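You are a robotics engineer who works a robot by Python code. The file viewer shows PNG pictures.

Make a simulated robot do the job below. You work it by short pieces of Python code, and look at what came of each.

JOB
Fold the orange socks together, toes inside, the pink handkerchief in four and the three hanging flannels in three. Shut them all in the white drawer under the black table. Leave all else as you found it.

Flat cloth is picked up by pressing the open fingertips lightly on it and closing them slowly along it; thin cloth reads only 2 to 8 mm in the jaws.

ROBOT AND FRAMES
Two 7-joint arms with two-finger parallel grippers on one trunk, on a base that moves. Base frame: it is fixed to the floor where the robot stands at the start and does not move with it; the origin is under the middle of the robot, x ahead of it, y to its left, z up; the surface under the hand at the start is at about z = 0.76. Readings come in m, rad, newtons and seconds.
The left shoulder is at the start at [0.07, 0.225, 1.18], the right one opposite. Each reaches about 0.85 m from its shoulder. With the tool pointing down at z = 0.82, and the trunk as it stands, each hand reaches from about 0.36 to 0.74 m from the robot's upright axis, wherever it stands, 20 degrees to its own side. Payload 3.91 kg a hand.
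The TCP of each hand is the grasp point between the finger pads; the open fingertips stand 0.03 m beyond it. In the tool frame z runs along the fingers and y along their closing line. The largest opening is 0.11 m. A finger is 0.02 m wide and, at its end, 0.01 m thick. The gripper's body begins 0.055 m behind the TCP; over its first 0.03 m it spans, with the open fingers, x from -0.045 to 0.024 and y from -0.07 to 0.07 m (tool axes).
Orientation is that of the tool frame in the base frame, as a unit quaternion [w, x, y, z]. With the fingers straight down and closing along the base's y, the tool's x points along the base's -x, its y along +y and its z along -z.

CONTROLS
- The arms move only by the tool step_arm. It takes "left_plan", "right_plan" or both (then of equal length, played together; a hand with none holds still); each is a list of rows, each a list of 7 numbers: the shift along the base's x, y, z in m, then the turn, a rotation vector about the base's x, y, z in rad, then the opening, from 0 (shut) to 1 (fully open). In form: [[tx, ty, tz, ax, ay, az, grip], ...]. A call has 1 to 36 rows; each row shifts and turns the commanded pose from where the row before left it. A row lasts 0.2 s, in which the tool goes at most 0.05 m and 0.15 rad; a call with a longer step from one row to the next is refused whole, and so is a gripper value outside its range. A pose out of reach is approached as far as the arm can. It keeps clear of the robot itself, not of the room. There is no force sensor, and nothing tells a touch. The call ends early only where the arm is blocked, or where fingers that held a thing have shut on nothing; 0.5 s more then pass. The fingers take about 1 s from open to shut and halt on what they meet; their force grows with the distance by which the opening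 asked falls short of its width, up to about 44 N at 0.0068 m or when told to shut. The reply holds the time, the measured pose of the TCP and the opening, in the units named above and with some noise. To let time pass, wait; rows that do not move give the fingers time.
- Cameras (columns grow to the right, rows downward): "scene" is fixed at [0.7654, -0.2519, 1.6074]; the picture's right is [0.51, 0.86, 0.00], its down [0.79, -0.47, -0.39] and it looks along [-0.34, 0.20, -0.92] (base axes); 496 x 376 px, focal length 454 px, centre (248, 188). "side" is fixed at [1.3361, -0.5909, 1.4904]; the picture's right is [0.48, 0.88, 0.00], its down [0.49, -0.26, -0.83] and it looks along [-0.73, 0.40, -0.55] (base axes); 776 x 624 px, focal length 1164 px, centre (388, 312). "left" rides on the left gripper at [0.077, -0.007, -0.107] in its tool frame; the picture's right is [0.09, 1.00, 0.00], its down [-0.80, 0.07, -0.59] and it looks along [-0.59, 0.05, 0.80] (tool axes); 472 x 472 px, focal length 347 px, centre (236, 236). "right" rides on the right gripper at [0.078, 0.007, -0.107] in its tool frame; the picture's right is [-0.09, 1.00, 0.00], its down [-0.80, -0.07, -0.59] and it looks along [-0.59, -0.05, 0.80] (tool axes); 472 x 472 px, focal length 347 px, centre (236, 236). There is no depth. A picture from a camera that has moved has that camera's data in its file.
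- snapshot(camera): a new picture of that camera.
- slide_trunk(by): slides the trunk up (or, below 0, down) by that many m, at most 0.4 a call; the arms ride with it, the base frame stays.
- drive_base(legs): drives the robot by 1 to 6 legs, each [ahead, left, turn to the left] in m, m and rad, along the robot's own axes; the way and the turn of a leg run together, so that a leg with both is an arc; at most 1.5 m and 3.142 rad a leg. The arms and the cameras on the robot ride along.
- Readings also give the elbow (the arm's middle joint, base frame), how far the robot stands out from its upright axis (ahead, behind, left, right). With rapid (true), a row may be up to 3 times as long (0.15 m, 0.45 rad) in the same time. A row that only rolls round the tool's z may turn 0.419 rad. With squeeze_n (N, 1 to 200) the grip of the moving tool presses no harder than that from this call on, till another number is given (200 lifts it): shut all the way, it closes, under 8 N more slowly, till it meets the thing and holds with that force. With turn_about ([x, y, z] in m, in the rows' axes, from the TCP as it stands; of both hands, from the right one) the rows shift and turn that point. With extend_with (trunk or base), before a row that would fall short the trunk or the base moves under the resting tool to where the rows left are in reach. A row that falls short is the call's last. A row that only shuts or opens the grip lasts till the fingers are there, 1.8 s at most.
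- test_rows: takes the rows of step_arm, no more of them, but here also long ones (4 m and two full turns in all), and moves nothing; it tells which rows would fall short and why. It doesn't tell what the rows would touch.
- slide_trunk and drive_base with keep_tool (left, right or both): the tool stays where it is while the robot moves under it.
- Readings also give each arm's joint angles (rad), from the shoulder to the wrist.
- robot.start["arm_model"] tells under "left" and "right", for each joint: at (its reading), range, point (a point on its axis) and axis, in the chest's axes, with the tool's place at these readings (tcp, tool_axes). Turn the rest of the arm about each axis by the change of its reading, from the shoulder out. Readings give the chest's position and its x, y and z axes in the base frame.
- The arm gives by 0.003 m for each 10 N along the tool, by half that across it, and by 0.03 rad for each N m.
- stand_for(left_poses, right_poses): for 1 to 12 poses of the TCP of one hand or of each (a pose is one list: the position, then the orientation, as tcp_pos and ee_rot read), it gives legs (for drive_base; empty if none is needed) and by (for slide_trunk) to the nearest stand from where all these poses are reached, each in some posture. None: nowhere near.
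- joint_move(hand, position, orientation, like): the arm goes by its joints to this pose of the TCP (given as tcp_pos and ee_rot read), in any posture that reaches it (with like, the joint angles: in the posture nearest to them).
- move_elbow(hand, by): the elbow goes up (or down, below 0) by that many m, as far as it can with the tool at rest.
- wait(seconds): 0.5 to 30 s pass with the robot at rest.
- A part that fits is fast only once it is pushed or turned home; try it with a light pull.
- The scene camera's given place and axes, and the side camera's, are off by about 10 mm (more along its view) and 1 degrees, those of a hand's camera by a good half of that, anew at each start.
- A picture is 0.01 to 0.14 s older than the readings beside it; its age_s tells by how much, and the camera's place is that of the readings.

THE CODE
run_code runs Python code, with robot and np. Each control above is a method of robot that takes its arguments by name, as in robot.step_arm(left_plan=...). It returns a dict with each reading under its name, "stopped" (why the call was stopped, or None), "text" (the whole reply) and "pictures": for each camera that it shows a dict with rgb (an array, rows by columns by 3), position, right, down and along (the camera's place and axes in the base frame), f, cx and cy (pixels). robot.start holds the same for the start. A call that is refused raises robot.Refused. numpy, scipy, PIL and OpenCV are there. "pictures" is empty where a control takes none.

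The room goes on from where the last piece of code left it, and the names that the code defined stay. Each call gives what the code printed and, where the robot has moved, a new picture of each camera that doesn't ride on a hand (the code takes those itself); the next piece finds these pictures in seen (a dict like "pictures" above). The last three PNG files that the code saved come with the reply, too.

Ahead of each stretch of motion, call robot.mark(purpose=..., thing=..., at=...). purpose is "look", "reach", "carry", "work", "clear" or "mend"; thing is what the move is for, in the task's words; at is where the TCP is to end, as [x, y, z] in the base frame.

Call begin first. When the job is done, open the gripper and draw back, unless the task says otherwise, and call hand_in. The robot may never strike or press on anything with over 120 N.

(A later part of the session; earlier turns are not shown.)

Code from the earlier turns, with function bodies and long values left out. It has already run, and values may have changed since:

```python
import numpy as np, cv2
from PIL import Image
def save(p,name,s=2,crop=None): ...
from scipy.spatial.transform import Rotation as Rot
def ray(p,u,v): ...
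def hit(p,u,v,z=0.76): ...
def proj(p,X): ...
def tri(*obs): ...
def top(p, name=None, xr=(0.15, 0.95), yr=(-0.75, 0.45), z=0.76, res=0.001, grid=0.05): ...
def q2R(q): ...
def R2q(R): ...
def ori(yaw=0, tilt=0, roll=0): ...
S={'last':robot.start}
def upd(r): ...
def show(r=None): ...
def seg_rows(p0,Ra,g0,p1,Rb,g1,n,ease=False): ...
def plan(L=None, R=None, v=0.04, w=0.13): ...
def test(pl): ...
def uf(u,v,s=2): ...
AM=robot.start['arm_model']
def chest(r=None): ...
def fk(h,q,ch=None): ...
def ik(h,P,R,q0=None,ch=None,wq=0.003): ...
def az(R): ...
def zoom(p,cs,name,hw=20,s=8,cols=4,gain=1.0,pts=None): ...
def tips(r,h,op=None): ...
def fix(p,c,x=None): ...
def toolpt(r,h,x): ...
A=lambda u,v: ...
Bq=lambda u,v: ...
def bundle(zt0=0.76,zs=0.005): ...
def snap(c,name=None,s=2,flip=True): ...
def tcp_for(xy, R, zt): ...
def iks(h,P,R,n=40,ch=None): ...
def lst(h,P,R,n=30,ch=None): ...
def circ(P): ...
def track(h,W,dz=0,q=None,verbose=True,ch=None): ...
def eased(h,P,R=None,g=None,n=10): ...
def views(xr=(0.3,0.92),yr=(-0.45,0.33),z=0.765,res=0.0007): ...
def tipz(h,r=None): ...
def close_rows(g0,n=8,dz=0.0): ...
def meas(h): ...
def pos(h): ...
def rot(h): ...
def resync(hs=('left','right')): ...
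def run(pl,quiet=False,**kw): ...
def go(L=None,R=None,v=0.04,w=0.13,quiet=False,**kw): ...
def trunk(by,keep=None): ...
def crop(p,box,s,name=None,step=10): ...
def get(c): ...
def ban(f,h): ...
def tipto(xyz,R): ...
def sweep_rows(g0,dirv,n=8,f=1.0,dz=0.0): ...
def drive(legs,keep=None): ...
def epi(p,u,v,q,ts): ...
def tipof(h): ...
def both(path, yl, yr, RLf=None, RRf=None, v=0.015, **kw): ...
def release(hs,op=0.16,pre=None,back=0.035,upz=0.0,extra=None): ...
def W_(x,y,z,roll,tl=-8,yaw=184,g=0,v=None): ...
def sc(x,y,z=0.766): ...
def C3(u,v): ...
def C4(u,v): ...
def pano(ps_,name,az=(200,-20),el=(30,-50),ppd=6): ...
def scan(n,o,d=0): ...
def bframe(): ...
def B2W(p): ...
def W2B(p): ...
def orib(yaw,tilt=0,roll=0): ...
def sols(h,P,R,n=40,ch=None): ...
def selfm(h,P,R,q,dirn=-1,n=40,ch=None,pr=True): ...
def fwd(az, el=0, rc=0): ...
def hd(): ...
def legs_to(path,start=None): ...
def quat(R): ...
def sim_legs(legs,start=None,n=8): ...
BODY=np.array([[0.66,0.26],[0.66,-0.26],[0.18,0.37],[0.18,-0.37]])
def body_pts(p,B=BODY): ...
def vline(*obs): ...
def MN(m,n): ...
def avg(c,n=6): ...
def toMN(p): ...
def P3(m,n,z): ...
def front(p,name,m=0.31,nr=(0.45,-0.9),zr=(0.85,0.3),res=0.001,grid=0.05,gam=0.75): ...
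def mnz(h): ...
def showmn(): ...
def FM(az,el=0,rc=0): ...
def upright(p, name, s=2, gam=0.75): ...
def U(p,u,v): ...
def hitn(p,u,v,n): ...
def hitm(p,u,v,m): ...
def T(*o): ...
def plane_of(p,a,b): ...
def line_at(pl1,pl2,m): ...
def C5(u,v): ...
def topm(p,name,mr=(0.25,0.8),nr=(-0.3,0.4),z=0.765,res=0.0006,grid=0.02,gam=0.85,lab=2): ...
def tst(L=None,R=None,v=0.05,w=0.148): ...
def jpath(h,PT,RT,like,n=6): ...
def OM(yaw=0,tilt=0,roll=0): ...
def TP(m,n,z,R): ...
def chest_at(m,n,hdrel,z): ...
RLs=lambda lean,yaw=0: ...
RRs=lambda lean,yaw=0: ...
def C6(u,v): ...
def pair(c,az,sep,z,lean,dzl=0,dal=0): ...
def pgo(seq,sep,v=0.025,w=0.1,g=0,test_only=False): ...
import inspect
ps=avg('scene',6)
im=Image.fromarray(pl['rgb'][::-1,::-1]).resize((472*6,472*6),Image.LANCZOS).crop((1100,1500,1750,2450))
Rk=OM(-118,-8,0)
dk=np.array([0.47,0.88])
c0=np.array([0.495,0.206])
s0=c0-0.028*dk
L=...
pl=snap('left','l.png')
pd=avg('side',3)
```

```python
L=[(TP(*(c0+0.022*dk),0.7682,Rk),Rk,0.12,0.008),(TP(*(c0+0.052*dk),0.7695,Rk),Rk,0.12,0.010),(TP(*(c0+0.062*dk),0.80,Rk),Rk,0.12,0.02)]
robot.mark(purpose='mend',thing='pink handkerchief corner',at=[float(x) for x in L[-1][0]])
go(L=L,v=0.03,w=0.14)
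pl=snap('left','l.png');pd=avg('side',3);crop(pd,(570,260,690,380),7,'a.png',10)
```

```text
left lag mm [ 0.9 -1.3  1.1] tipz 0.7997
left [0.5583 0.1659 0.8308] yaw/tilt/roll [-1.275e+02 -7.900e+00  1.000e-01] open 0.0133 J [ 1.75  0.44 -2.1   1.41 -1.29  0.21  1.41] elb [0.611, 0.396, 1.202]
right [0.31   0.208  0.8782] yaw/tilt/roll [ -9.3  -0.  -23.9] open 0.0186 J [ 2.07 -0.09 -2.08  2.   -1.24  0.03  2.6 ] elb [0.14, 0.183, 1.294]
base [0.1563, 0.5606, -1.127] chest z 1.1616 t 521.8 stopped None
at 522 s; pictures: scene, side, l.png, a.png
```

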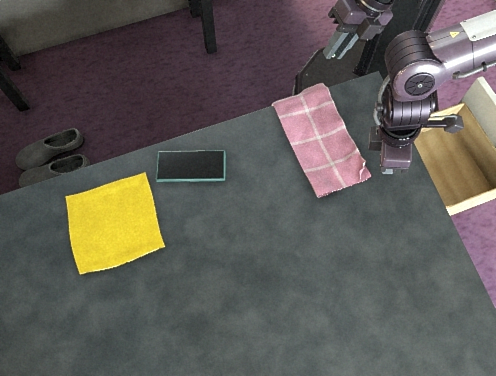

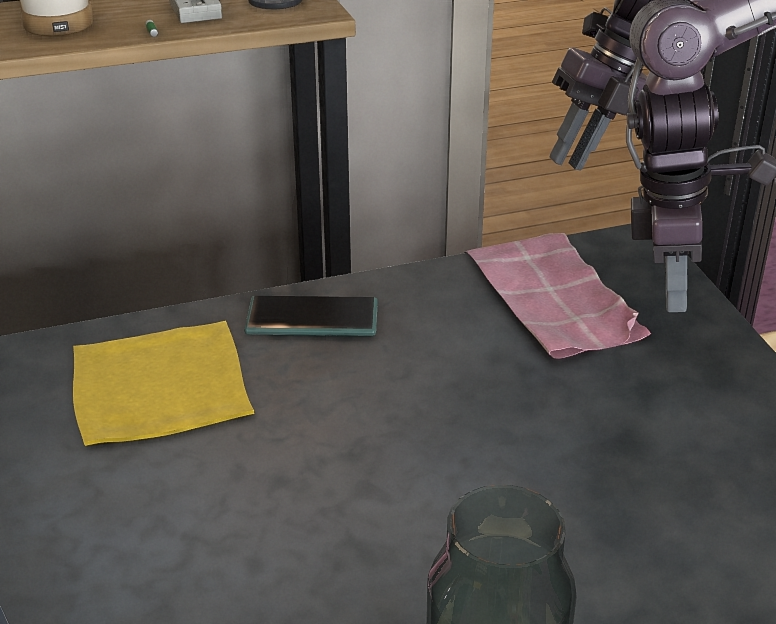

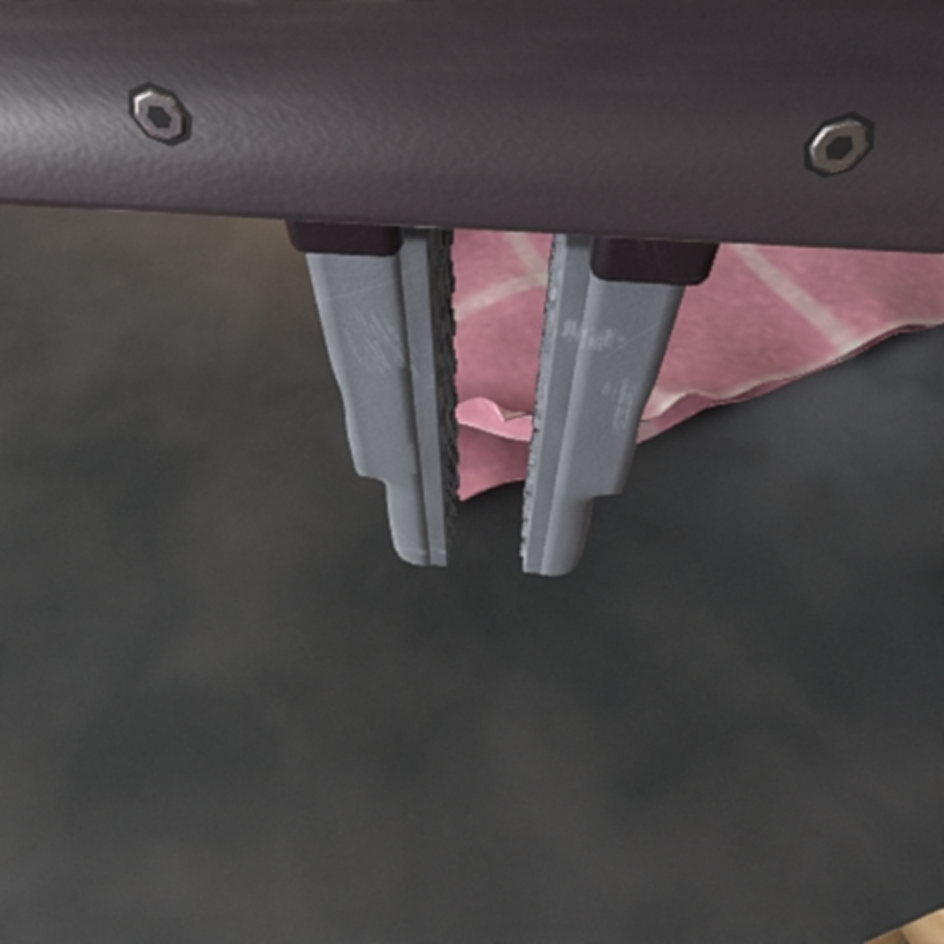

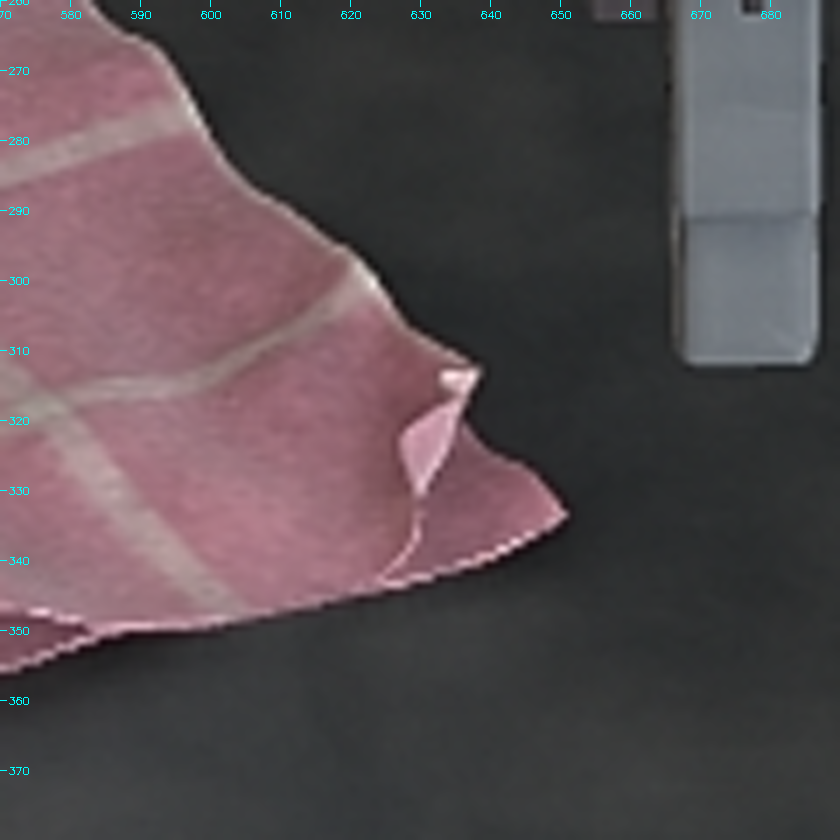

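```python
pd=avg('side',6);ps=avg('scene',6);pl=avg('left',4)
crop(ps,(340,140,385,195),14,'b.png',5)
im=Image.fromarray(pl['rgb'][::-1,::-1]).resize((472*8,472*8),Image.LANCZOS).crop((1700,1450,2300,2100));im.save('c.png')
topm(ps,'t.png',(0.15,0.65),(-0.0,0.45),0.762,0.0006,0.02)
```

```text
at 522 s; pictures: b.png, c.png, t.png
```

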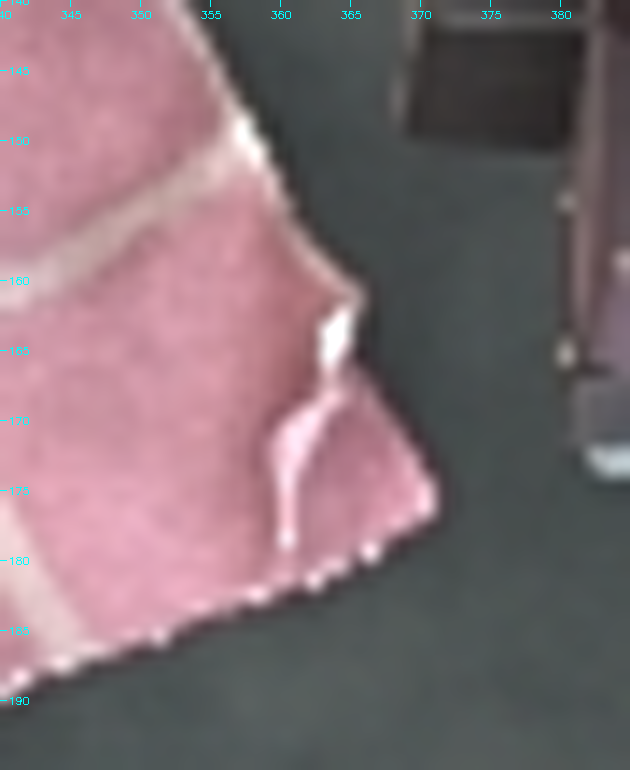

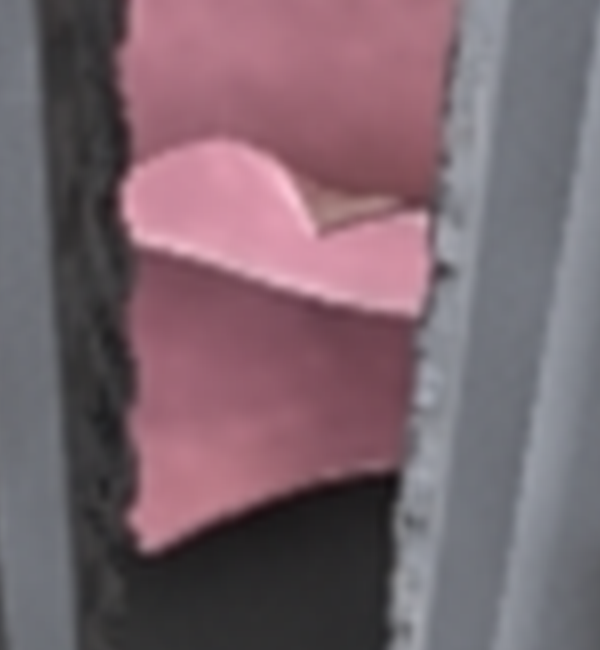

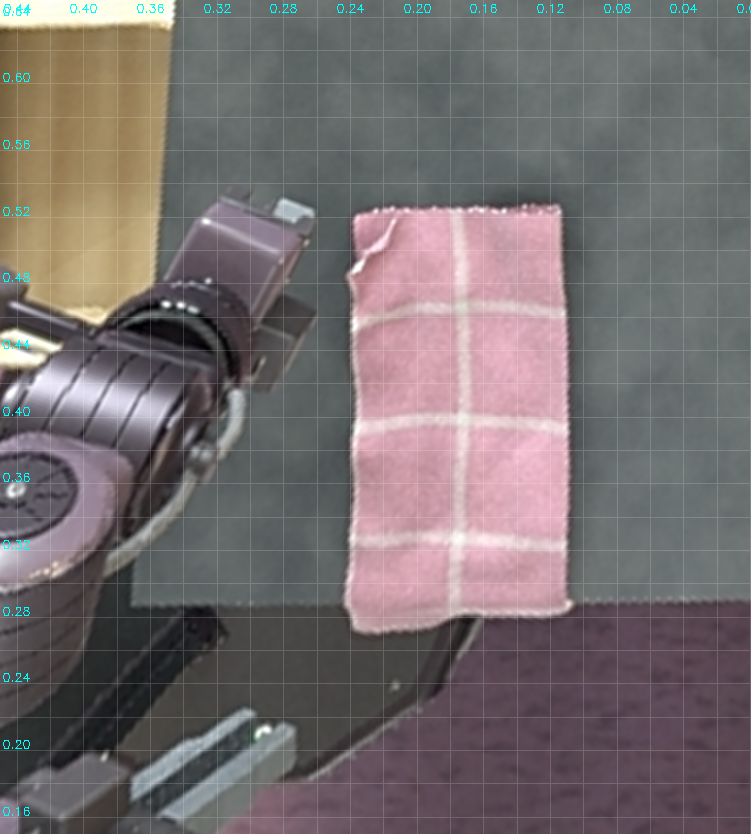

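```python
Rk=OM(-128,-4,0);dk=np.array([0.62,0.785]);c0=np.array([0.501,0.222])
s0=c0-0.028*dk
L=[(TP(*(s0+0.008*dk),0.792,Rk),Rk,0.03,0.025),(TP(*s0,0.774,Rk),Rk,0.03,0.012),(TP(*(s0+0.004*dk),0.7668,Rk),Rk,0.03,0.006),(TP(*(c0+0.02*dk),0.7662,Rk),Rk,0.03,0.008),(TP(*(c0+0.042*dk),0.7665,Rk),Rk,0.03,0.008),(TP(*(c0+0.06*dk),0.81,Rk),Rk,0.03,0.02)]
robot.mark(purpose='mend',thing='pink handkerchief corner',at=[float(x) for x in L[-1][0]])
go(L=L,v=0.03,w=0.14)
pd=avg('side',3);crop(pd,(570,260,690,380),7,'a.png',10)
ps=avg('scene',4);topm(ps,'t.png',(0.15,0.65),(-0.0,0.45),0.762,0.0006,0.02)
```

```text
left lag mm [ 0.6 -1.1  1.2] tipz 0.8105
left [0.5743 0.1741 0.8411] yaw/tilt/roll [-1.374e+02 -3.900e+00 -1.000e-01] open 0.0023 J [ 1.81  0.55 -2.13  1.5  -1.22  0.21  1.24] elb [0.63, 0.423, 1.215]
right [0.31   0.2081 0.8782] yaw/tilt/roll [ -9.3  -0.  -23.9] open 0.0186 J [ 2.07 -0.09 -2.08  2.   -1.24  0.03  2.6 ] elb [0.14, 0.183, 1.294]
base [0.1563, 0.5606, -1.127] chest z 1.1608 t 525.9 stopped None
at 526 s; pictures: scene, side, a.png, t.png
```

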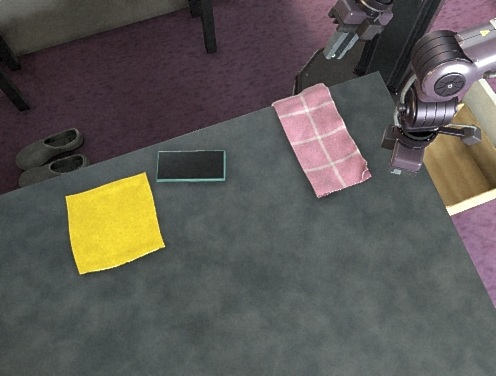

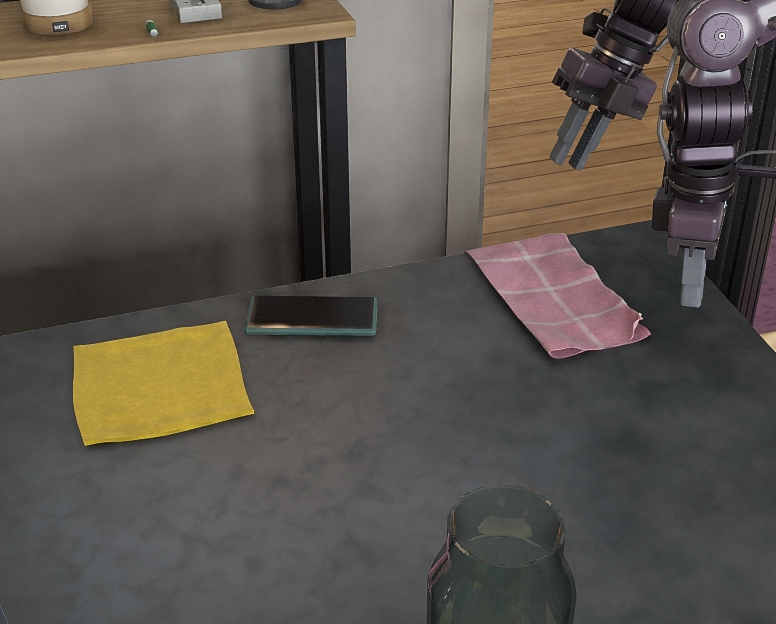

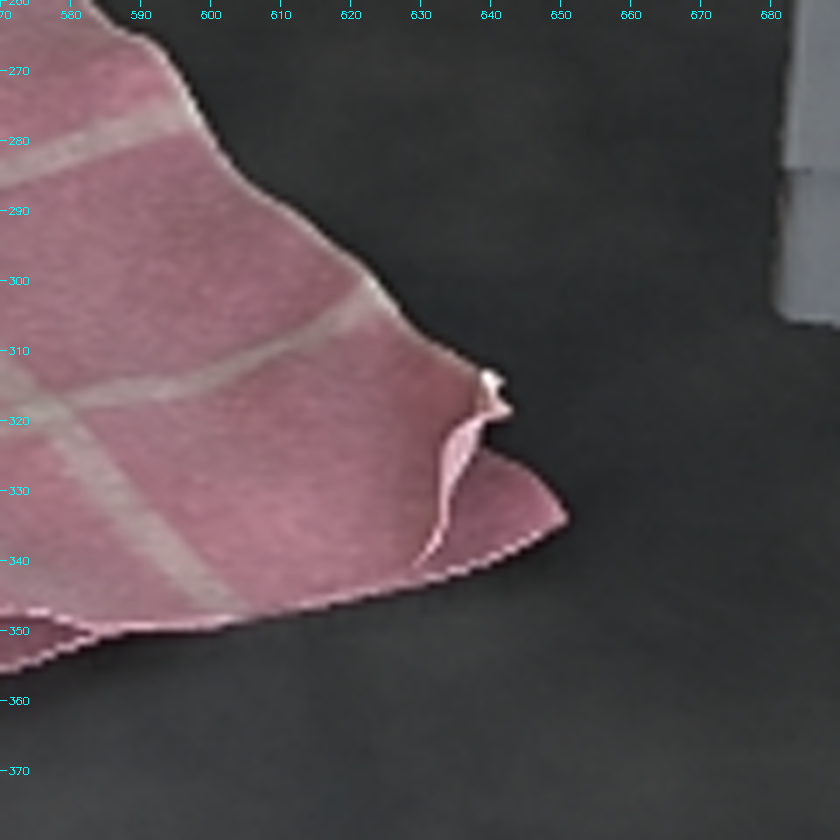

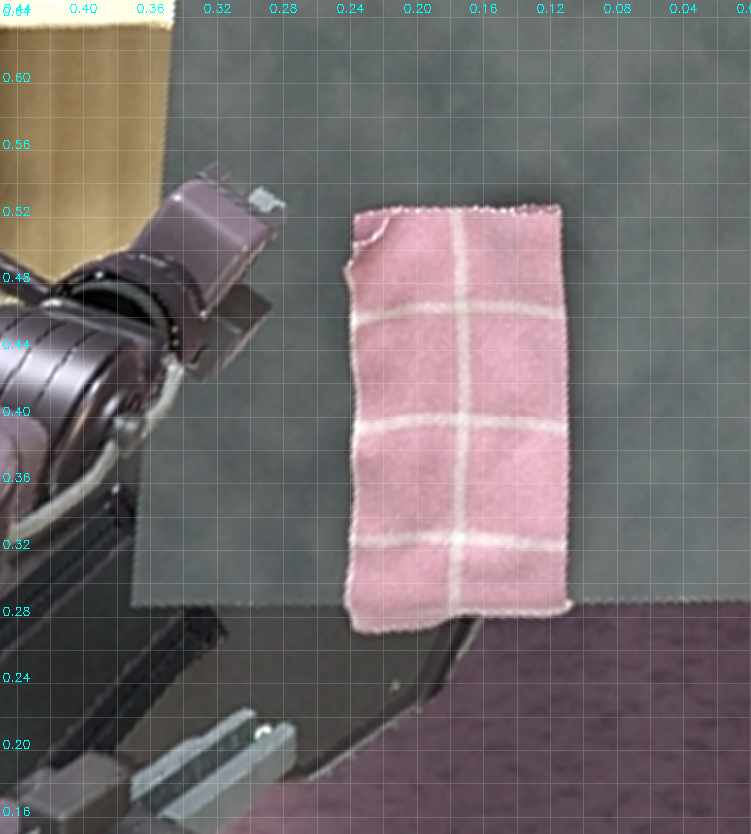

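```python
pd=avg('side',6);ps=avg('scene',6);pr=avg('right',6)
crop(pd,(460,215,590,285),7,'a.png',10)
crop(ps,(262,72,342,122),11,'b.png',5)
im=Image.fromarray(pr['rgb'][::-1,::-1]).resize((472*5,472*5),Image.LANCZOS).crop((850,1300,1850,2000));im.save('c.png')
print(toMN(pr['position']))
```

```text
[0.194 0.312 0.974]
at 526 s; pictures: a.png, b.png, c.png
```

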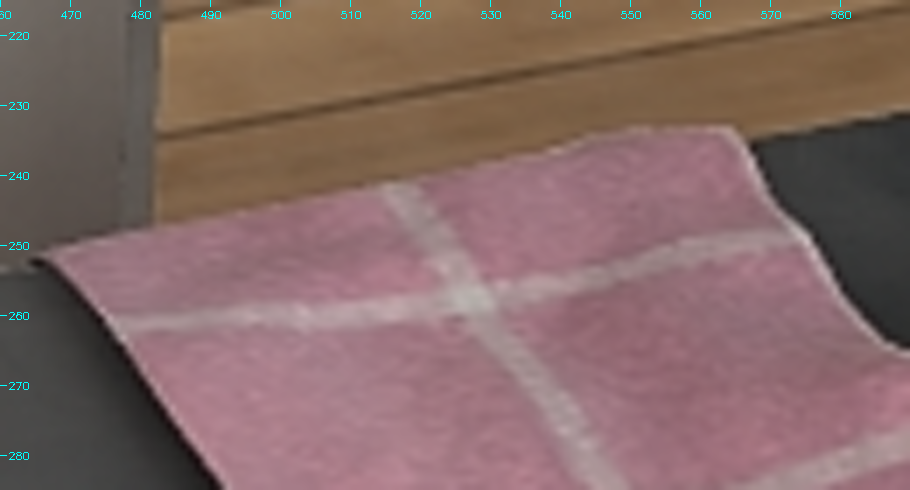

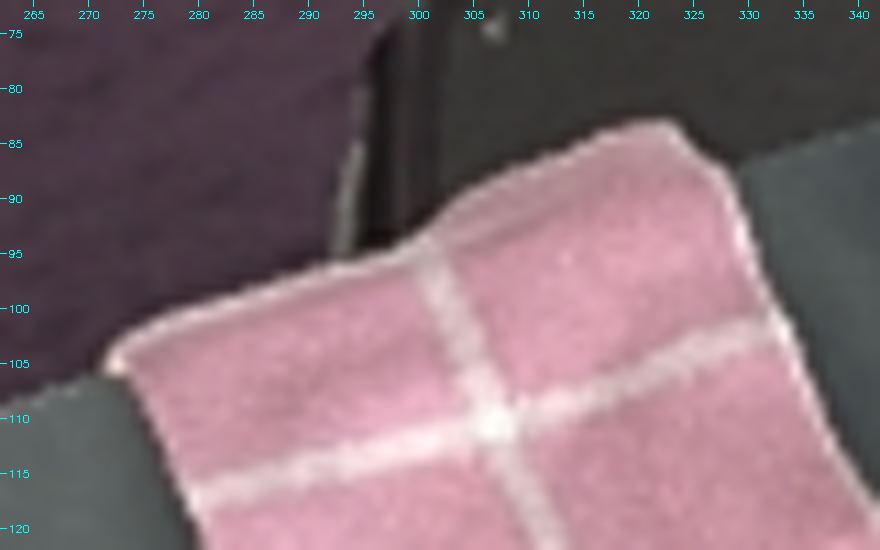

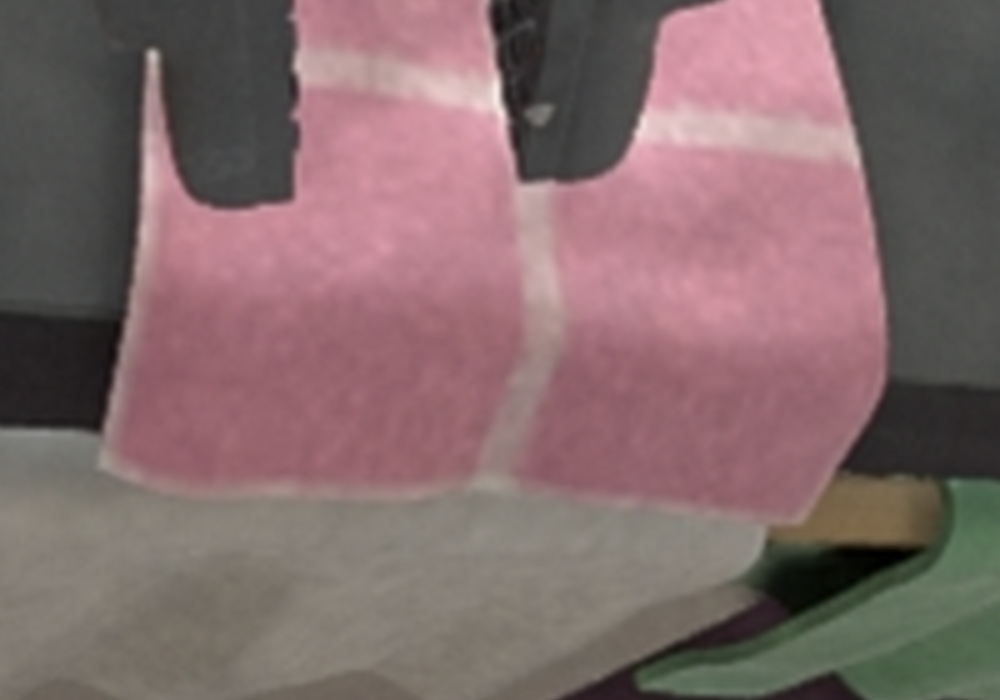

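```python
for nm,(u,v) in dict(Lc=(103,465),L2=(190,495),mid=(495,488),R2=(720,515),Rc=(800,523),edgeL=(60,313),edgeR=(950,385),underL=(60,430),underR=(950,478)).items():
    o,d=ray(pr,*uf(850+u,1300+v,5));o=np.array(o)
    print(nm,[np.round(toMN(o+d*(z-o[2])/d[2]),3).tolist() for z in ((0.76,) if 'edge' in nm else (0.718,) if 'under' in nm else (0.75,0.745,0.74,0.735))])
print('corner',T((pr,*uf(850+103,1300+465,5)),(ps,323,83.3)))
```

```text
Lc [[0.271, 0.24, 0.75], [0.272, 0.238, 0.745], [0.274, 0.237, 0.74], [0.276, 0.235, 0.735]]
L2 [[0.267, 0.228, 0.75], [0.269, 0.226, 0.745], [0.271, 0.224, 0.74], [0.272, 0.222, 0.735]]
mid [[0.27, 0.18, 0.75], [0.272, 0.177, 0.745], [0.274, 0.174, 0.74], [0.275, 0.171, 0.735]]
R2 [[0.268, 0.141, 0.75], [0.27, 0.137, 0.745], [0.271, 0.133, 0.74], [0.273, 0.129, 0.735]]
Rc [[0.267, 0.126, 0.75], [0.269, 0.122, 0.745], [0.271, 0.118, 0.74], [0.272, 0.113, 0.735]]
edgeL [[0.287, 0.249, 0.76]]
edgeR [[0.288, 0.096, 0.76]]
underL [[0.287, 0.237, 0.718]]
underR [[0.288, 0.061, 0.718]]
corner (array([0.269, 0.241, 0.755]), [[-0.3, -0.2], [0.1, 0.0]])
at 526 s; pictures: none, as the robot has not moved
```

```python
def rel(W,base):
    c,C=chest();c2,C2=chest_at(*base);x,y,a=S['last']['robot x, y, heading']
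    Rr=Rot.from_euler('z',a-np.radians(base[2]-9.5));o=np.array([x,y,c[2]])
    return [(o+Rr.apply(w[0]-c2),Rr*w[1])+tuple(w[2:]) for w in W]
def hands(m,nl,nr,z,lean,g=0,st=None,inward=False,dzl=0,dml=0):
    RL_=OM(-90,0,lean);RR_=OM(-90,0,lean) if inward else OM(90,0,-lean);x=(st,) if st else ()
    return (TP(m+dml,nl,z+dzl,RL_),RL_,g)+x,(TP(m,nr,z,RR_),RR_,g)+x
def LR(seq): return [s[0] for s in seq],[s[1] for s in seq]
print(chest(),S['last']['robot x, y, heading'])
print({h:np.round(AM[h]['range'],2).tolist() for h in AM})
```

```text
(array([0.1612, 0.5598, 1.1608]), array([[ 0.4299,  0.9029,  0.0029],
       [-0.9029,  0.4299, -0.0032],
       [-0.0042, -0.0013,  1.    ]])) [0.1563, 0.5606, -1.127]
{'left': [[-1.15, 2.97], [-0.4, 2.57], [-2.57, 2.57], [0.03, 2.51], [-1.47, 1.47], [-2.01, 2.01], [-3.0, 3.0]], 'right': [[-1.15, 2.97], [-0.4, 2.57], [-2.57, 2.57], [0.03, 2.51], [-1.47, 1.47], [-2.01, 2.01], [-3.0, 3.0]]}
at 526 s; pictures: none, as the robot has not moved
```

```python
def hands(m,nl,nr,z,lean,g=0,st=None,inward=False,dzl=0,dml=0,toe=0,toer=None):
    toer=toe if toer is None else toer
    RL_=OM(-90,0,lean)*Rot.from_euler('y',-toe,degrees=True)
    RR_=OM(-90,0,lean)*Rot.from_euler('y',toer,degrees=True) if inward else OM(90,0,-lean)*Rot.from_euler('y',-toer,degrees=True);x=(st,) if st else ()
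    return (TP(m+dml,nl,z+dzl,RL_),RL_,g)+x,(TP(m,nr,z,RR_),RR_,g)+x
a,b=hands(0.284,0.224,0.124,0.745,90,toe=10)
print(toMN(a[1].apply([0,0,1])),toMN(a[1].apply([1,0,0])),toMN(b[1].apply([0,0,1])),toMN(b[1].apply([1,0,0])))
for base in [(-0.2,0.175,0,1.16),(-0.2,0.175,0,1.08),(-0.2,0.175,0,1.0),(-0.15,0.175,0,1.16)]:
  for lean,toe in [(85,0),(85,8),(70,8)]:
    L,R=LR([hands(0.27,0.26,0.09,0.9,30,0.3),hands(0.25,0.224,0.124,0.745,lean,0.3,toe=toe),hands(0.284,0.224,0.124,0.735,lean,0.3,toe=toe)])
    print(base,lean,toe,end=' ');tst(rel(L,base),rel(R,base),v=0.1,w=0.3)
```

```text
[ 0.985 -0.174 -0.   ] [0.174 0.985 0.   ] [ 0.985  0.174 -0.   ] [ 0.174 -0.985 -0.   ]
(-0.2, 0.175, 0, 1.16) 85 0 8 left hand would fall short: row 5, 6, 7, 8 (row 5: the arm would meet the other arm; short by 0.035 m and 0.175 rad; another posture of the arm reaches the last pose; with extend_with the robot looks for a place from which the rows are in reach)
right hand wou
(-0.2, 0.175, 0, 1.16) 85 8 8 every row is in reach
(-0.2, 0.175, 0, 1.16) 70 8 7 right hand would fall short: row 7 (row 7: joint 3 at its end (1 is at the shoulder); short by 0.008 m and 0.0 rad; another posture of the arm reaches the last pose; with extend_with the robot looks for a place from which the rows are in reach)
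(-0.2, 0.175, 0, 1.08) 85 0 8 left hand would fall short: row 5, 6, 7, 8 (row 5: the arm would meet the other arm; short by 0.029 m and 0.157 rad; another posture of the arm reaches the last pose; with extend_with the robot looks for a place from which the rows are in reach)
right hand wou
(-0.2, 0.175, 0, 1.08) 85 8 8 left hand would fall short: row 5, 6, 7, 8 (row 5: the arm would meet the other arm; short by 0.009 m and 0.052 rad; another posture of the arm reaches the last pose; with extend_with the robot looks for a place from which the rows are in reach)
right hand wou
(-0.2, 0.175, 0, 1.08) 70 8 7 left hand would fall short: row 5, 6, 7 (row 5: the arm would meet the other arm; short by 0.01 m and 0.035 rad; another posture of the arm reaches the last pose; with extend_with the robot looks for a place from which the rows are in reach)
right hand would f
(-0.2, 0.175, 0, 1.0) 85 0 8 left hand would fall short: row 5, 6, 7, 8 (row 5: the arm would meet the other arm; short by 0.016 m and 0.087 rad; the last pose is in reach with the trunk moved by 0.05 m; with extend_with the robot looks for a place from which the rows are in reach)
right 
(-0.2, 0.175, 0, 1.0) 85 8 8 left hand would fall short: row 6, 7, 8 (row 6: the arm would meet the other arm; short by 0.039 m and 0.209 rad; the last pose is in reach with the trunk moved by 0.05 m; with extend_with the robot looks for a place from which the rows are in reach)
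right han
(-0.2, 0.175, 0, 1.0) 70 8 7 left hand would fall short: row 6, 7 (row 6: the arm would meet the other arm; short by 0.055 m and 0.227 rad; the last pose is in reach with the trunk moved by 0.1 m; with extend_with the robot looks for a place from which the rows are in reach)
right hand wo
(-0.15, 0.175, 0, 1.16) 85 0 8 left hand would fall short: row 4, 5, 6, 7, 8 (row 4: the arm would meet the other arm; short by 0.007 m and 0.035 rad; another posture of the arm reaches the last pose; with extend_with the robot looks for a place from which the rows are in reach)
right hand 
(-0.15, 0.175, 0, 1.16) 85 8 8 left hand would fall short: row 5, 6, 7, 8 (row 5: the arm would meet the other arm; short by 0.042 m and 0.227 rad; another posture of the arm reaches the last pose; with extend_with the robot looks for a place from which the rows are in reach)
right hand wou
(-0.15, 0.175, 0, 1.16) 70 8 7 left hand would fall short: row 5, 6, 7 (row 5: the arm would meet the other arm; short by 0.052 m and 0.209 rad; another posture of the arm reaches the last pose; with extend_with the robot looks for a place from which the rows are in reach)
right hand would
at 526 s; pictures: scene, side
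```

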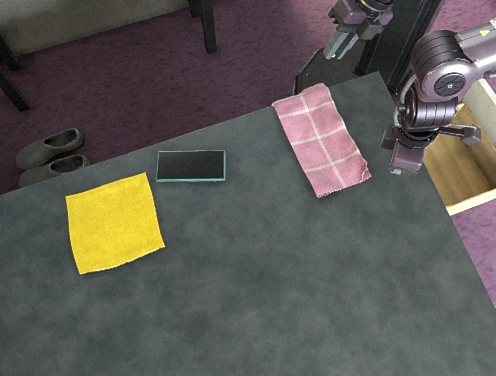

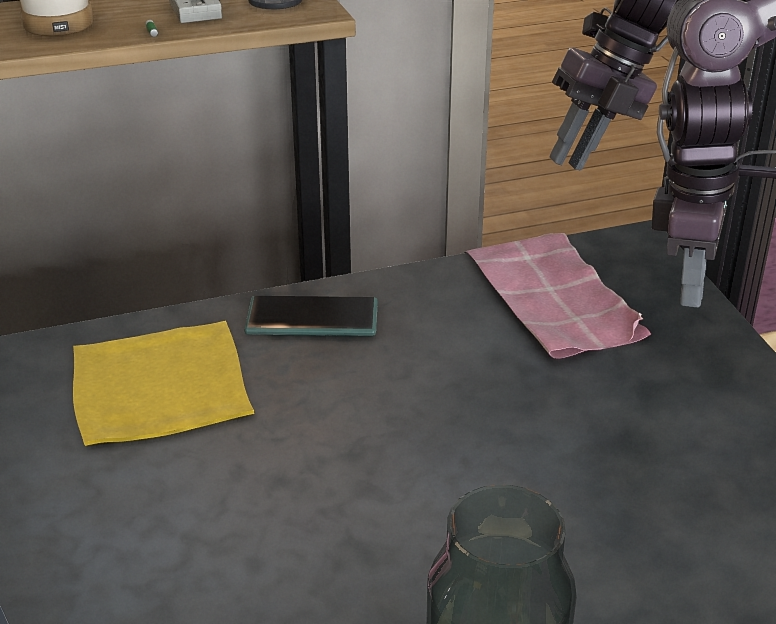

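```python
def tq(L,R,base=None,v=0.1,w=0.3):
    if base is not None: L=rel(L,base) if L else None;R=rel(R,base) if R else None
    pl=plan(L,R,v,w);n=len(next(iter(pl.values())));t=robot.test_rows(**{k:x[:36] for k,x in pl.items()})['text']
    if 'every row' in t: return 'OK(%d)'%n
    import re
    return 'n=%d '%n+' | '.join(l[:5]+l[l.find(':'):].split(';')[0]+l[l.find('short by')-1:].split(';')[0] for l in t.split('\n') if 'fall short' in l)
for base in [(-0.2,0.175,0,1.16),(-0.22,0.175,0,1.1)]:
  for lean,toe in [(90,12),(90,18),(80,15)]:
    L,R=LR([hands(0.27,0.26,0.09,0.9,30,0.3,toe=toe),hands(0.25,0.224,0.124,0.745,lean,0.3,toe=toe),hands(0.284,0.224,0.124,0.735,lean,0.3,toe=toe),hands(0.284,0.224,0.124,0.76,lean,0.3,toe=toe),hands(0.33,0.224,0.124,0.9,30,0.3,toe=toe),hands(0.36,0.224,0.124,1.05,0,0.3,toe=toe)])
    print(base,lean,toe,tq(L,R,base))
base=(0.0,0.51,0,1.06)
for toe in (0,3,6,9,12):
    L,R=LR([hands(0.45,0.62,0.42,0.8,0,toe=12),hands(0.45,0.57,0.47,0.8,0,toe=toe),hands(0.5,0.57,0.47,0.65,0,toe=toe),hands(0.4,0.57,0.47,0.57,10,toe=toe)])
    print(base,toe,tq(L,R,base))
for sep in (0.165,0.18,0.2):
    L,R=LR([hands(0.45,0.65,0.35,0.8,0,inward=True),hands(0.5,0.415+sep,0.415,0.8,0,inward=True),hands(0.59,0.415+sep,0.415,0.65,0,inward=True),hands(0.52,0.415+sep,0.415,0.57,15,inward=True)])
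    print('inward',sep,tq(L,R,base))
```

```text
(-0.2, 0.175, 0, 1.16) 90 12 n=15 left : row 5, 13, 14, 15 (row 5: joint 3 at its end (1 is at the shoulder) short by 0.009 m and 0.052 rad | right: row 13, 14, 15 (row 13: the arm would meet the robot's body short by 0.021 m and 0.122 rad
(-0.2, 0.175, 0, 1.16) 90 18 OK(15)
(-0.2, 0.175, 0, 1.16) 80 15 OK(13)
(-0.22, 0.175, 0, 1.1) 90 12 n=15 left : row 11 (row 11: joint 3 at its end (1 is at the shoulder) short by 0.035 m and 0.227 rad | right: row 6, 13, 14, 15 (row 6: joint 3 at its end (1 is at the shoulder) short by 0.042 m and 0.244 rad
(-0.22, 0.175, 0, 1.1) 90 18 OK(15)
(-0.22, 0.175, 0, 1.1) 80 15 OK(13)
(0.0, 0.51, 0, 1.06) 0 OK(8)
(0.0, 0.51, 0, 1.06) 3 OK(8)
(0.0, 0.51, 0, 1.06) 6 OK(8)
(0.0, 0.51, 0, 1.06) 9 OK(8)
(0.0, 0.51, 0, 1.06) 12 OK(8)
inward 0.165 n=14 right: row 3, 4, 5, 6, 7, 8, 9, 10, 11, 12, 13, 14 (row 3: joint 5, 7 at its end (1 is at the shoulder) short by 0.01 m and 0.175 rad
inward 0.18 n=14 right: row 3, 4, 5, 6, 7, 8, 9, 10, 11, 12, 13, 14 (row 3: joint 5, 7 at its end (1 is at the shoulder) short by 0.01 m and 0.175 rad
inward 0.2 n=14 right: row 3, 4, 5, 6, 7, 8, 9, 10, 11, 12, 13, 14 (row 3: joint 5, 7 at its end (1 is at the shoulder) short by 0.01 m and 0.175 rad
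at 526 s; pictures: scene, side
```

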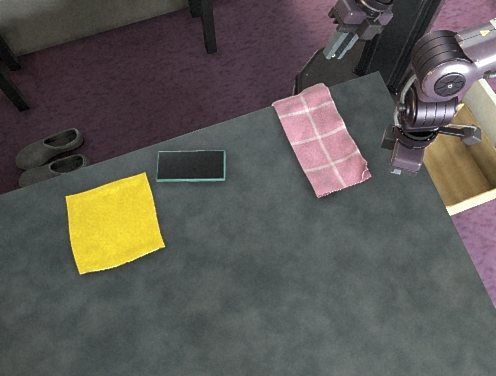

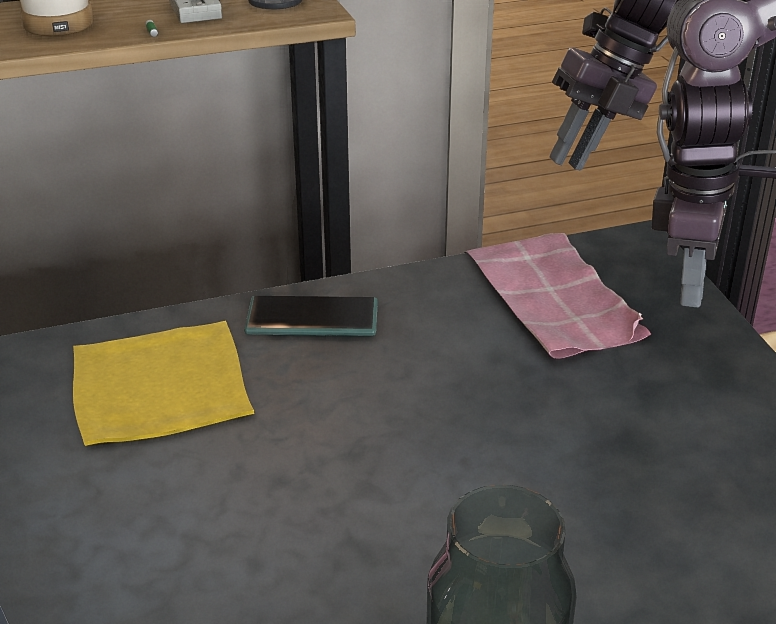

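```python
print(S['last']['stands out'])
lg=legs_to([(*MN(-0.21,0.174),-9.5)]);print(np.round(lg,3))
def simpath(lg,n=8):
    x,y,a=S['last']['robot x, y, heading'];out=[]
    x0,y0,a0=x,y,a
    for l in lg:
        for k in range(n):
            w=l[2]/n;aa=a+w/2;x+=(l[0]*np.cos(aa)-l[1]*np.sin(aa))/n;y+=(l[0]*np.sin(aa)+l[1]*np.cos(aa))/n;a+=w
            Rr=Rot.from_euler('z',a-a0);f=lambda p:toMN(np.array([x,y,0])+Rr.apply(np.array(p)-[x0,y0,0]))
            print(toMN([x,y,0])[:2],round(np.degrees(a)+9.5),'L',f(pos('left')),'R',f(pos('right')),'elb',f(S['last']['left_elbow'])[:2],f(S['last']['right_elbow'])[:2])
print([k for k in S['last'].keys()])
simpath(lg)
```

```text
[0.59, 0.26, 0.45, 0.28]
[[-0.056 -0.504  0.961]]
['stopped', 'text', 'clock', 'left_tcp_pos', 'left_ee_rot', 'left_opening', 'left_joint angles', 'left_elbow', 'right_tcp_pos', 'right_ee_rot', 'right_opening', 'right_joint angles', 'right_elbow', "left joints allow a turn about the tool's z of", 'trunk travel left (down, up)', 'robot x, y, heading', 'stands out', 'chest position', 'chest axes', 'pictures']
[0.008 0.545] -48 L [0.517 0.293 0.84 ] R [0.254 0.251 0.878] elb [0.501 0.547] [0.099 0.178]
[-0.041  0.505] -41 L [0.494 0.316 0.84 ] R [0.238 0.243 0.878] elb [0.448 0.566] [0.093 0.152]
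[-0.085  0.46 ] -34 L [0.469 0.336 0.84 ] R [0.223 0.233 0.878] elb [0.393 0.579] [0.09  0.125]
[-0.124  0.41 ] -28 L [0.441 0.353 0.84 ] R [0.21  0.221 0.878] elb [0.337 0.585] [0.091 0.098]
[-0.156  0.355] -21 L [0.412 0.367 0.84 ] R [0.198 0.208 0.878] elb [0.281 0.584] [0.094 0.072]
[-0.181  0.297] -14 L [0.381 0.377 0.84 ] R [0.188 0.193 0.878] elb [0.225 0.577] [0.101 0.046]
[-0.199  0.236] -7 L [0.349 0.383 0.84 ] R [0.18  0.177 0.878] elb [0.17  0.563] [0.111 0.021]
[-0.21   0.174] 0 L [0.317 0.385 0.84 ] R [0.173 0.161 0.878] elb [0.118 0.542] [ 0.124 -0.003]
at 526 s; pictures: none, as the robot has not moved
```

```python
print(np.round(BODY[::max(1,len(BODY)//12)],2).tolist())
robot.mark(purpose='reach',thing='pink handkerchief',at=[float(x) for x in P3(0.25,0.224,0.75)])
drive(legs_to([(*MN(-0.205,0.174),-9.5)]));showmn()
seq=[hands(0.245,0.27,0.10,0.83,50,0.45,toe=16),hands(0.245,0.226,0.122,0.748,86,0.45,toe=16)]
L,R=LR(seq);print(tq(L,R,v=0.04,w=0.13))
```

```text
[[0.66, 0.26], [0.66, -0.26], [0.18, 0.37], [0.18, -0.37]]
left [0.3881 0.3333 0.8411] yaw/tilt/roll [-81.2  -4.   -0.1] open 0.0023 J [ 1.81  0.54 -2.13  1.5  -1.22  0.21  1.24] elb [0.213, 0.519, 1.214]
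right [0.2128 0.133  0.8783] yaw/tilt/roll [ 46.9   0.1 -23.8] open 0.0186 J [ 2.07 -0.09 -2.08  2.   -1.24  0.03  2.6 ] elb [0.139, -0.021, 1.294]
base [-0.1633, 0.2052, -0.146] chest z 1.1609 t 528.7 stopped None
stands out [0.59, 0.26, 0.44, 0.29]
base mn [-0.195  0.175] hd rel 1.1 L [0.328 0.393 0.841] elb [0.124 0.547 1.214] R [0.188 0.166 0.878] elb [0.141 0.002 1.294]
OK(13)
at 529 s; pictures: scene, side
```

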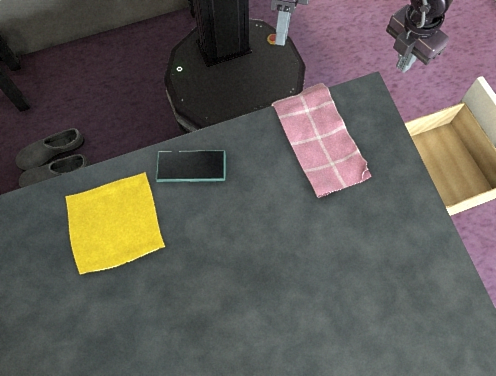

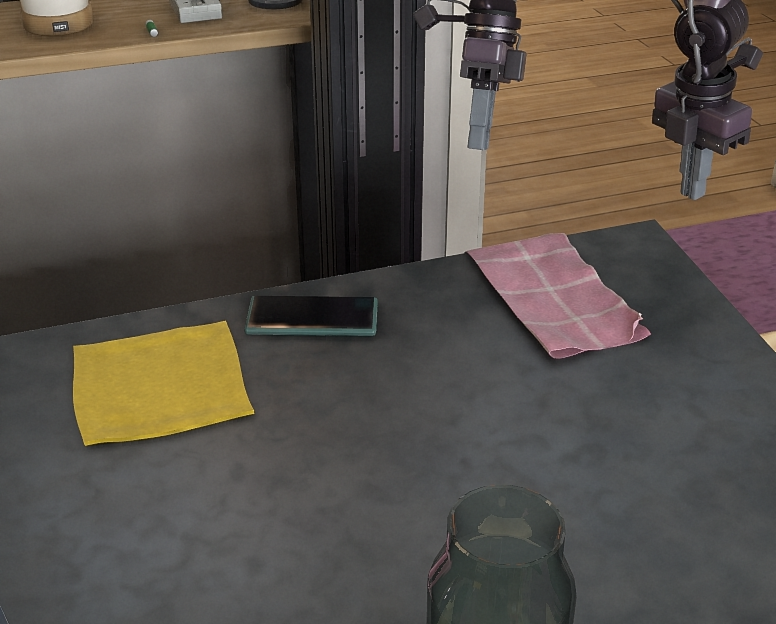

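```python
robot.mark(purpose='reach',thing='pink handkerchief',at=[float(x) for x in L[-1][0]])
go(L=L,R=R,v=0.04,w=0.13);showmn()
pl=avg('left',3);pr=avg('right',4);upright(pl,'l.png');upright(pr,'r.png')
```

```text
left lag mm [ 0.1  0.1 -0.3] tipz 0.7129
right lag mm [ 0.3  0.8 -0.2] tipz 0.7126
left [0.252  0.1955 0.7497] yaw/tilt/roll [-115.3    1.1   85.8] open 0.049 J [ 0.58  0.52 -2.06  1.61  1.46 -0.38 -0.88] elb [0.094, 0.53, 0.932]
right [0.2323 0.0773 0.7498] yaw/tilt/roll [ 96.6   1.1 -86.1] open 0.0502 J [ 0.34  0.61 -1.73  1.67  1.3  -0.19 -0.96] elb [-0.073, -0.193, 0.918]
base [-0.1629, 0.2049, -0.151] chest z 1.1616 t 534.9 stopped None
base mn [-0.194  0.175] hd rel 0.8 L [0.216 0.234 0.75 ] elb [0.005 0.538 0.932] R [0.216 0.115 0.75 ] elb [-0.04  -0.202  0.918]
at 535 s; pictures: scene, side, l.png, r.png
```

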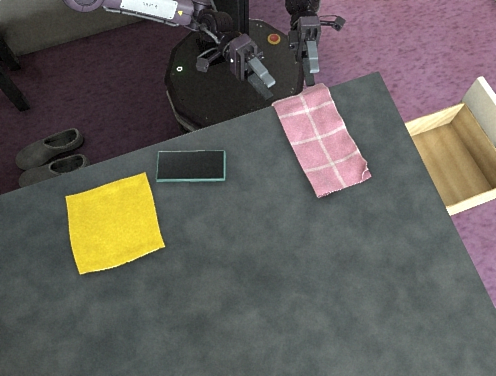

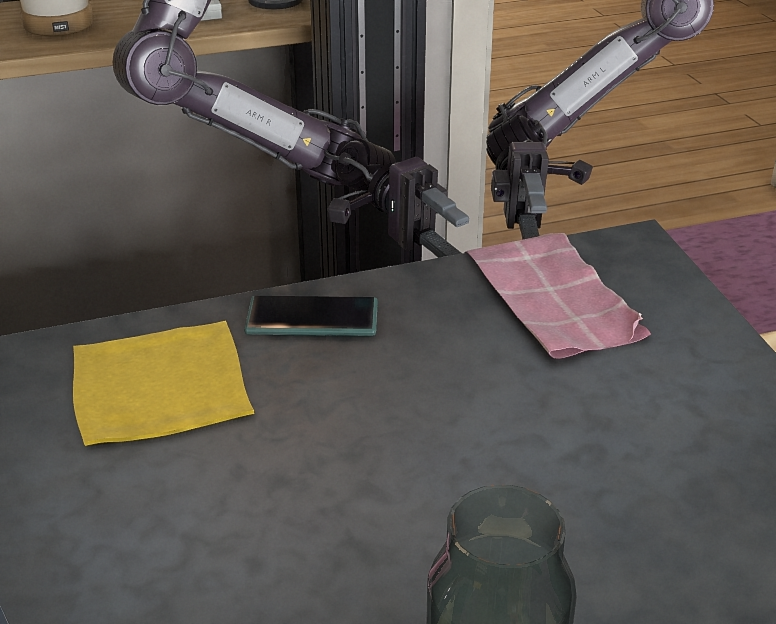

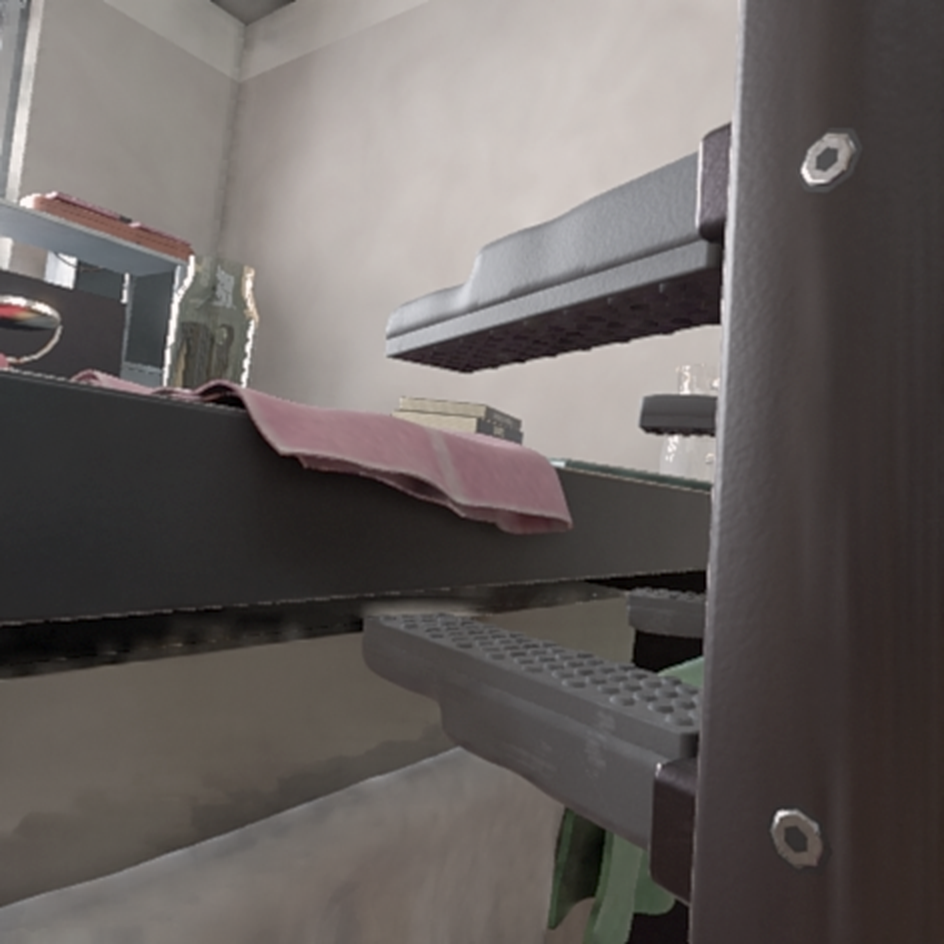

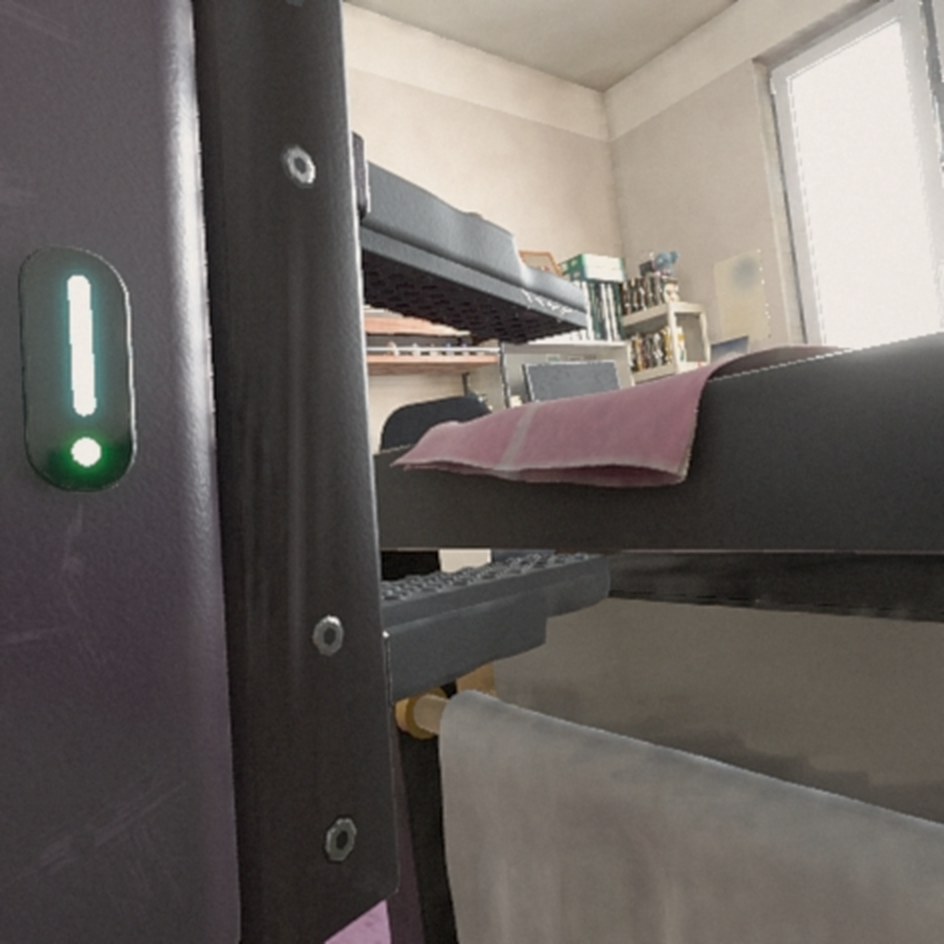

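```python
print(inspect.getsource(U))
def TT(a,b): return T((pl,*U(pl,*a)),(pr,*U(pr,*b)))
print('top L',TT((280,456),(391,466)));print('bot L',TT((304,467),(404,468)));print('fold R',TT((571,527),(686,477)));print('stripe',TT((459,503),(505,469)))
for nm,p,uv,z in [('underL',pl,(20,622),0.718),('underL2',pl,(500,586),0.718),('underR',pr,(930,551),0.718),('underR2',pr,(650,549),0.718)]:
    print(nm,toMN(hit(p,*U(p,*uv),z)))
Image.open('l.png').crop((200,340,620,560)).resize((1260,660),Image.LANCZOS).save('a.png');Image.open('r.png').crop((370,320,790,540)).resize((1260,660),Image.LANCZOS).save('b.png')
```

```text
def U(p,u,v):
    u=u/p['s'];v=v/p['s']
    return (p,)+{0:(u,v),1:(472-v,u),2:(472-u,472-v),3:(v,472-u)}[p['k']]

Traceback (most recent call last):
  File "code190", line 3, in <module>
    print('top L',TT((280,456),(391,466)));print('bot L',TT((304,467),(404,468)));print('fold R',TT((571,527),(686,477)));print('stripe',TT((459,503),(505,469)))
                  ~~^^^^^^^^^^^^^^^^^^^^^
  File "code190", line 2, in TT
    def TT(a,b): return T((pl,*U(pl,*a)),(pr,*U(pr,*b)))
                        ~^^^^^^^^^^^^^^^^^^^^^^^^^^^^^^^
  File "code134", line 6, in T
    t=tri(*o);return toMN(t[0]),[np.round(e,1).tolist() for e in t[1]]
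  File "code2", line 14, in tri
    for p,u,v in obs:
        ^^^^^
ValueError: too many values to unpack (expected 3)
at 535 s; pictures: none, as the robot has not moved
```

```python
def TT(a,b): return T(U(pl,*a),U(pr,*b))
print('top L',TT((280,456),(391,466)));print('bot L',TT((304,467),(404,468)));print('fold R',TT((571,527),(686,477)));print('stripe',TT((459,503),(505,469)))
for nm,p,uv,z in [('underL',pl,(20,622),0.718),('underL2',pl,(500,586),0.718),('underR',pr,(930,551),0.718),('underR2',pr,(650,549),0.718)]:
    print(nm,toMN(hit(*U(p,*uv),z)))
Image.open('l.png').crop((200,340,620,560)).resize((1260,660),Image.LANCZOS).save('a.png');Image.open('r.png').crop((370,320,790,540)).resize((1260,660),Image.LANCZOS).save('b.png')
```

```text
top L (array([0.272, 0.24 , 0.752]), [[1.2, 0.2], [0.6, -0.1]])
bot L (array([0.274, 0.233, 0.75 ]), [[1.4, 0.2], [0.8, -0.1]])
fold R (array([0.276, 0.111, 0.738]), [[-1.0, -0.1], [-1.5, 0.1]])
stripe (array([0.275, 0.176, 0.745]), [[0.8, 0.1], [0.7, -0.1]])
underL [0.281 0.281 0.718]
underL2 [0.281 0.143 0.718]
underR [0.285 0.063 0.718]
underR2 [0.286 0.132 0.718]
at 535 s; pictures: a.png, b.png
```

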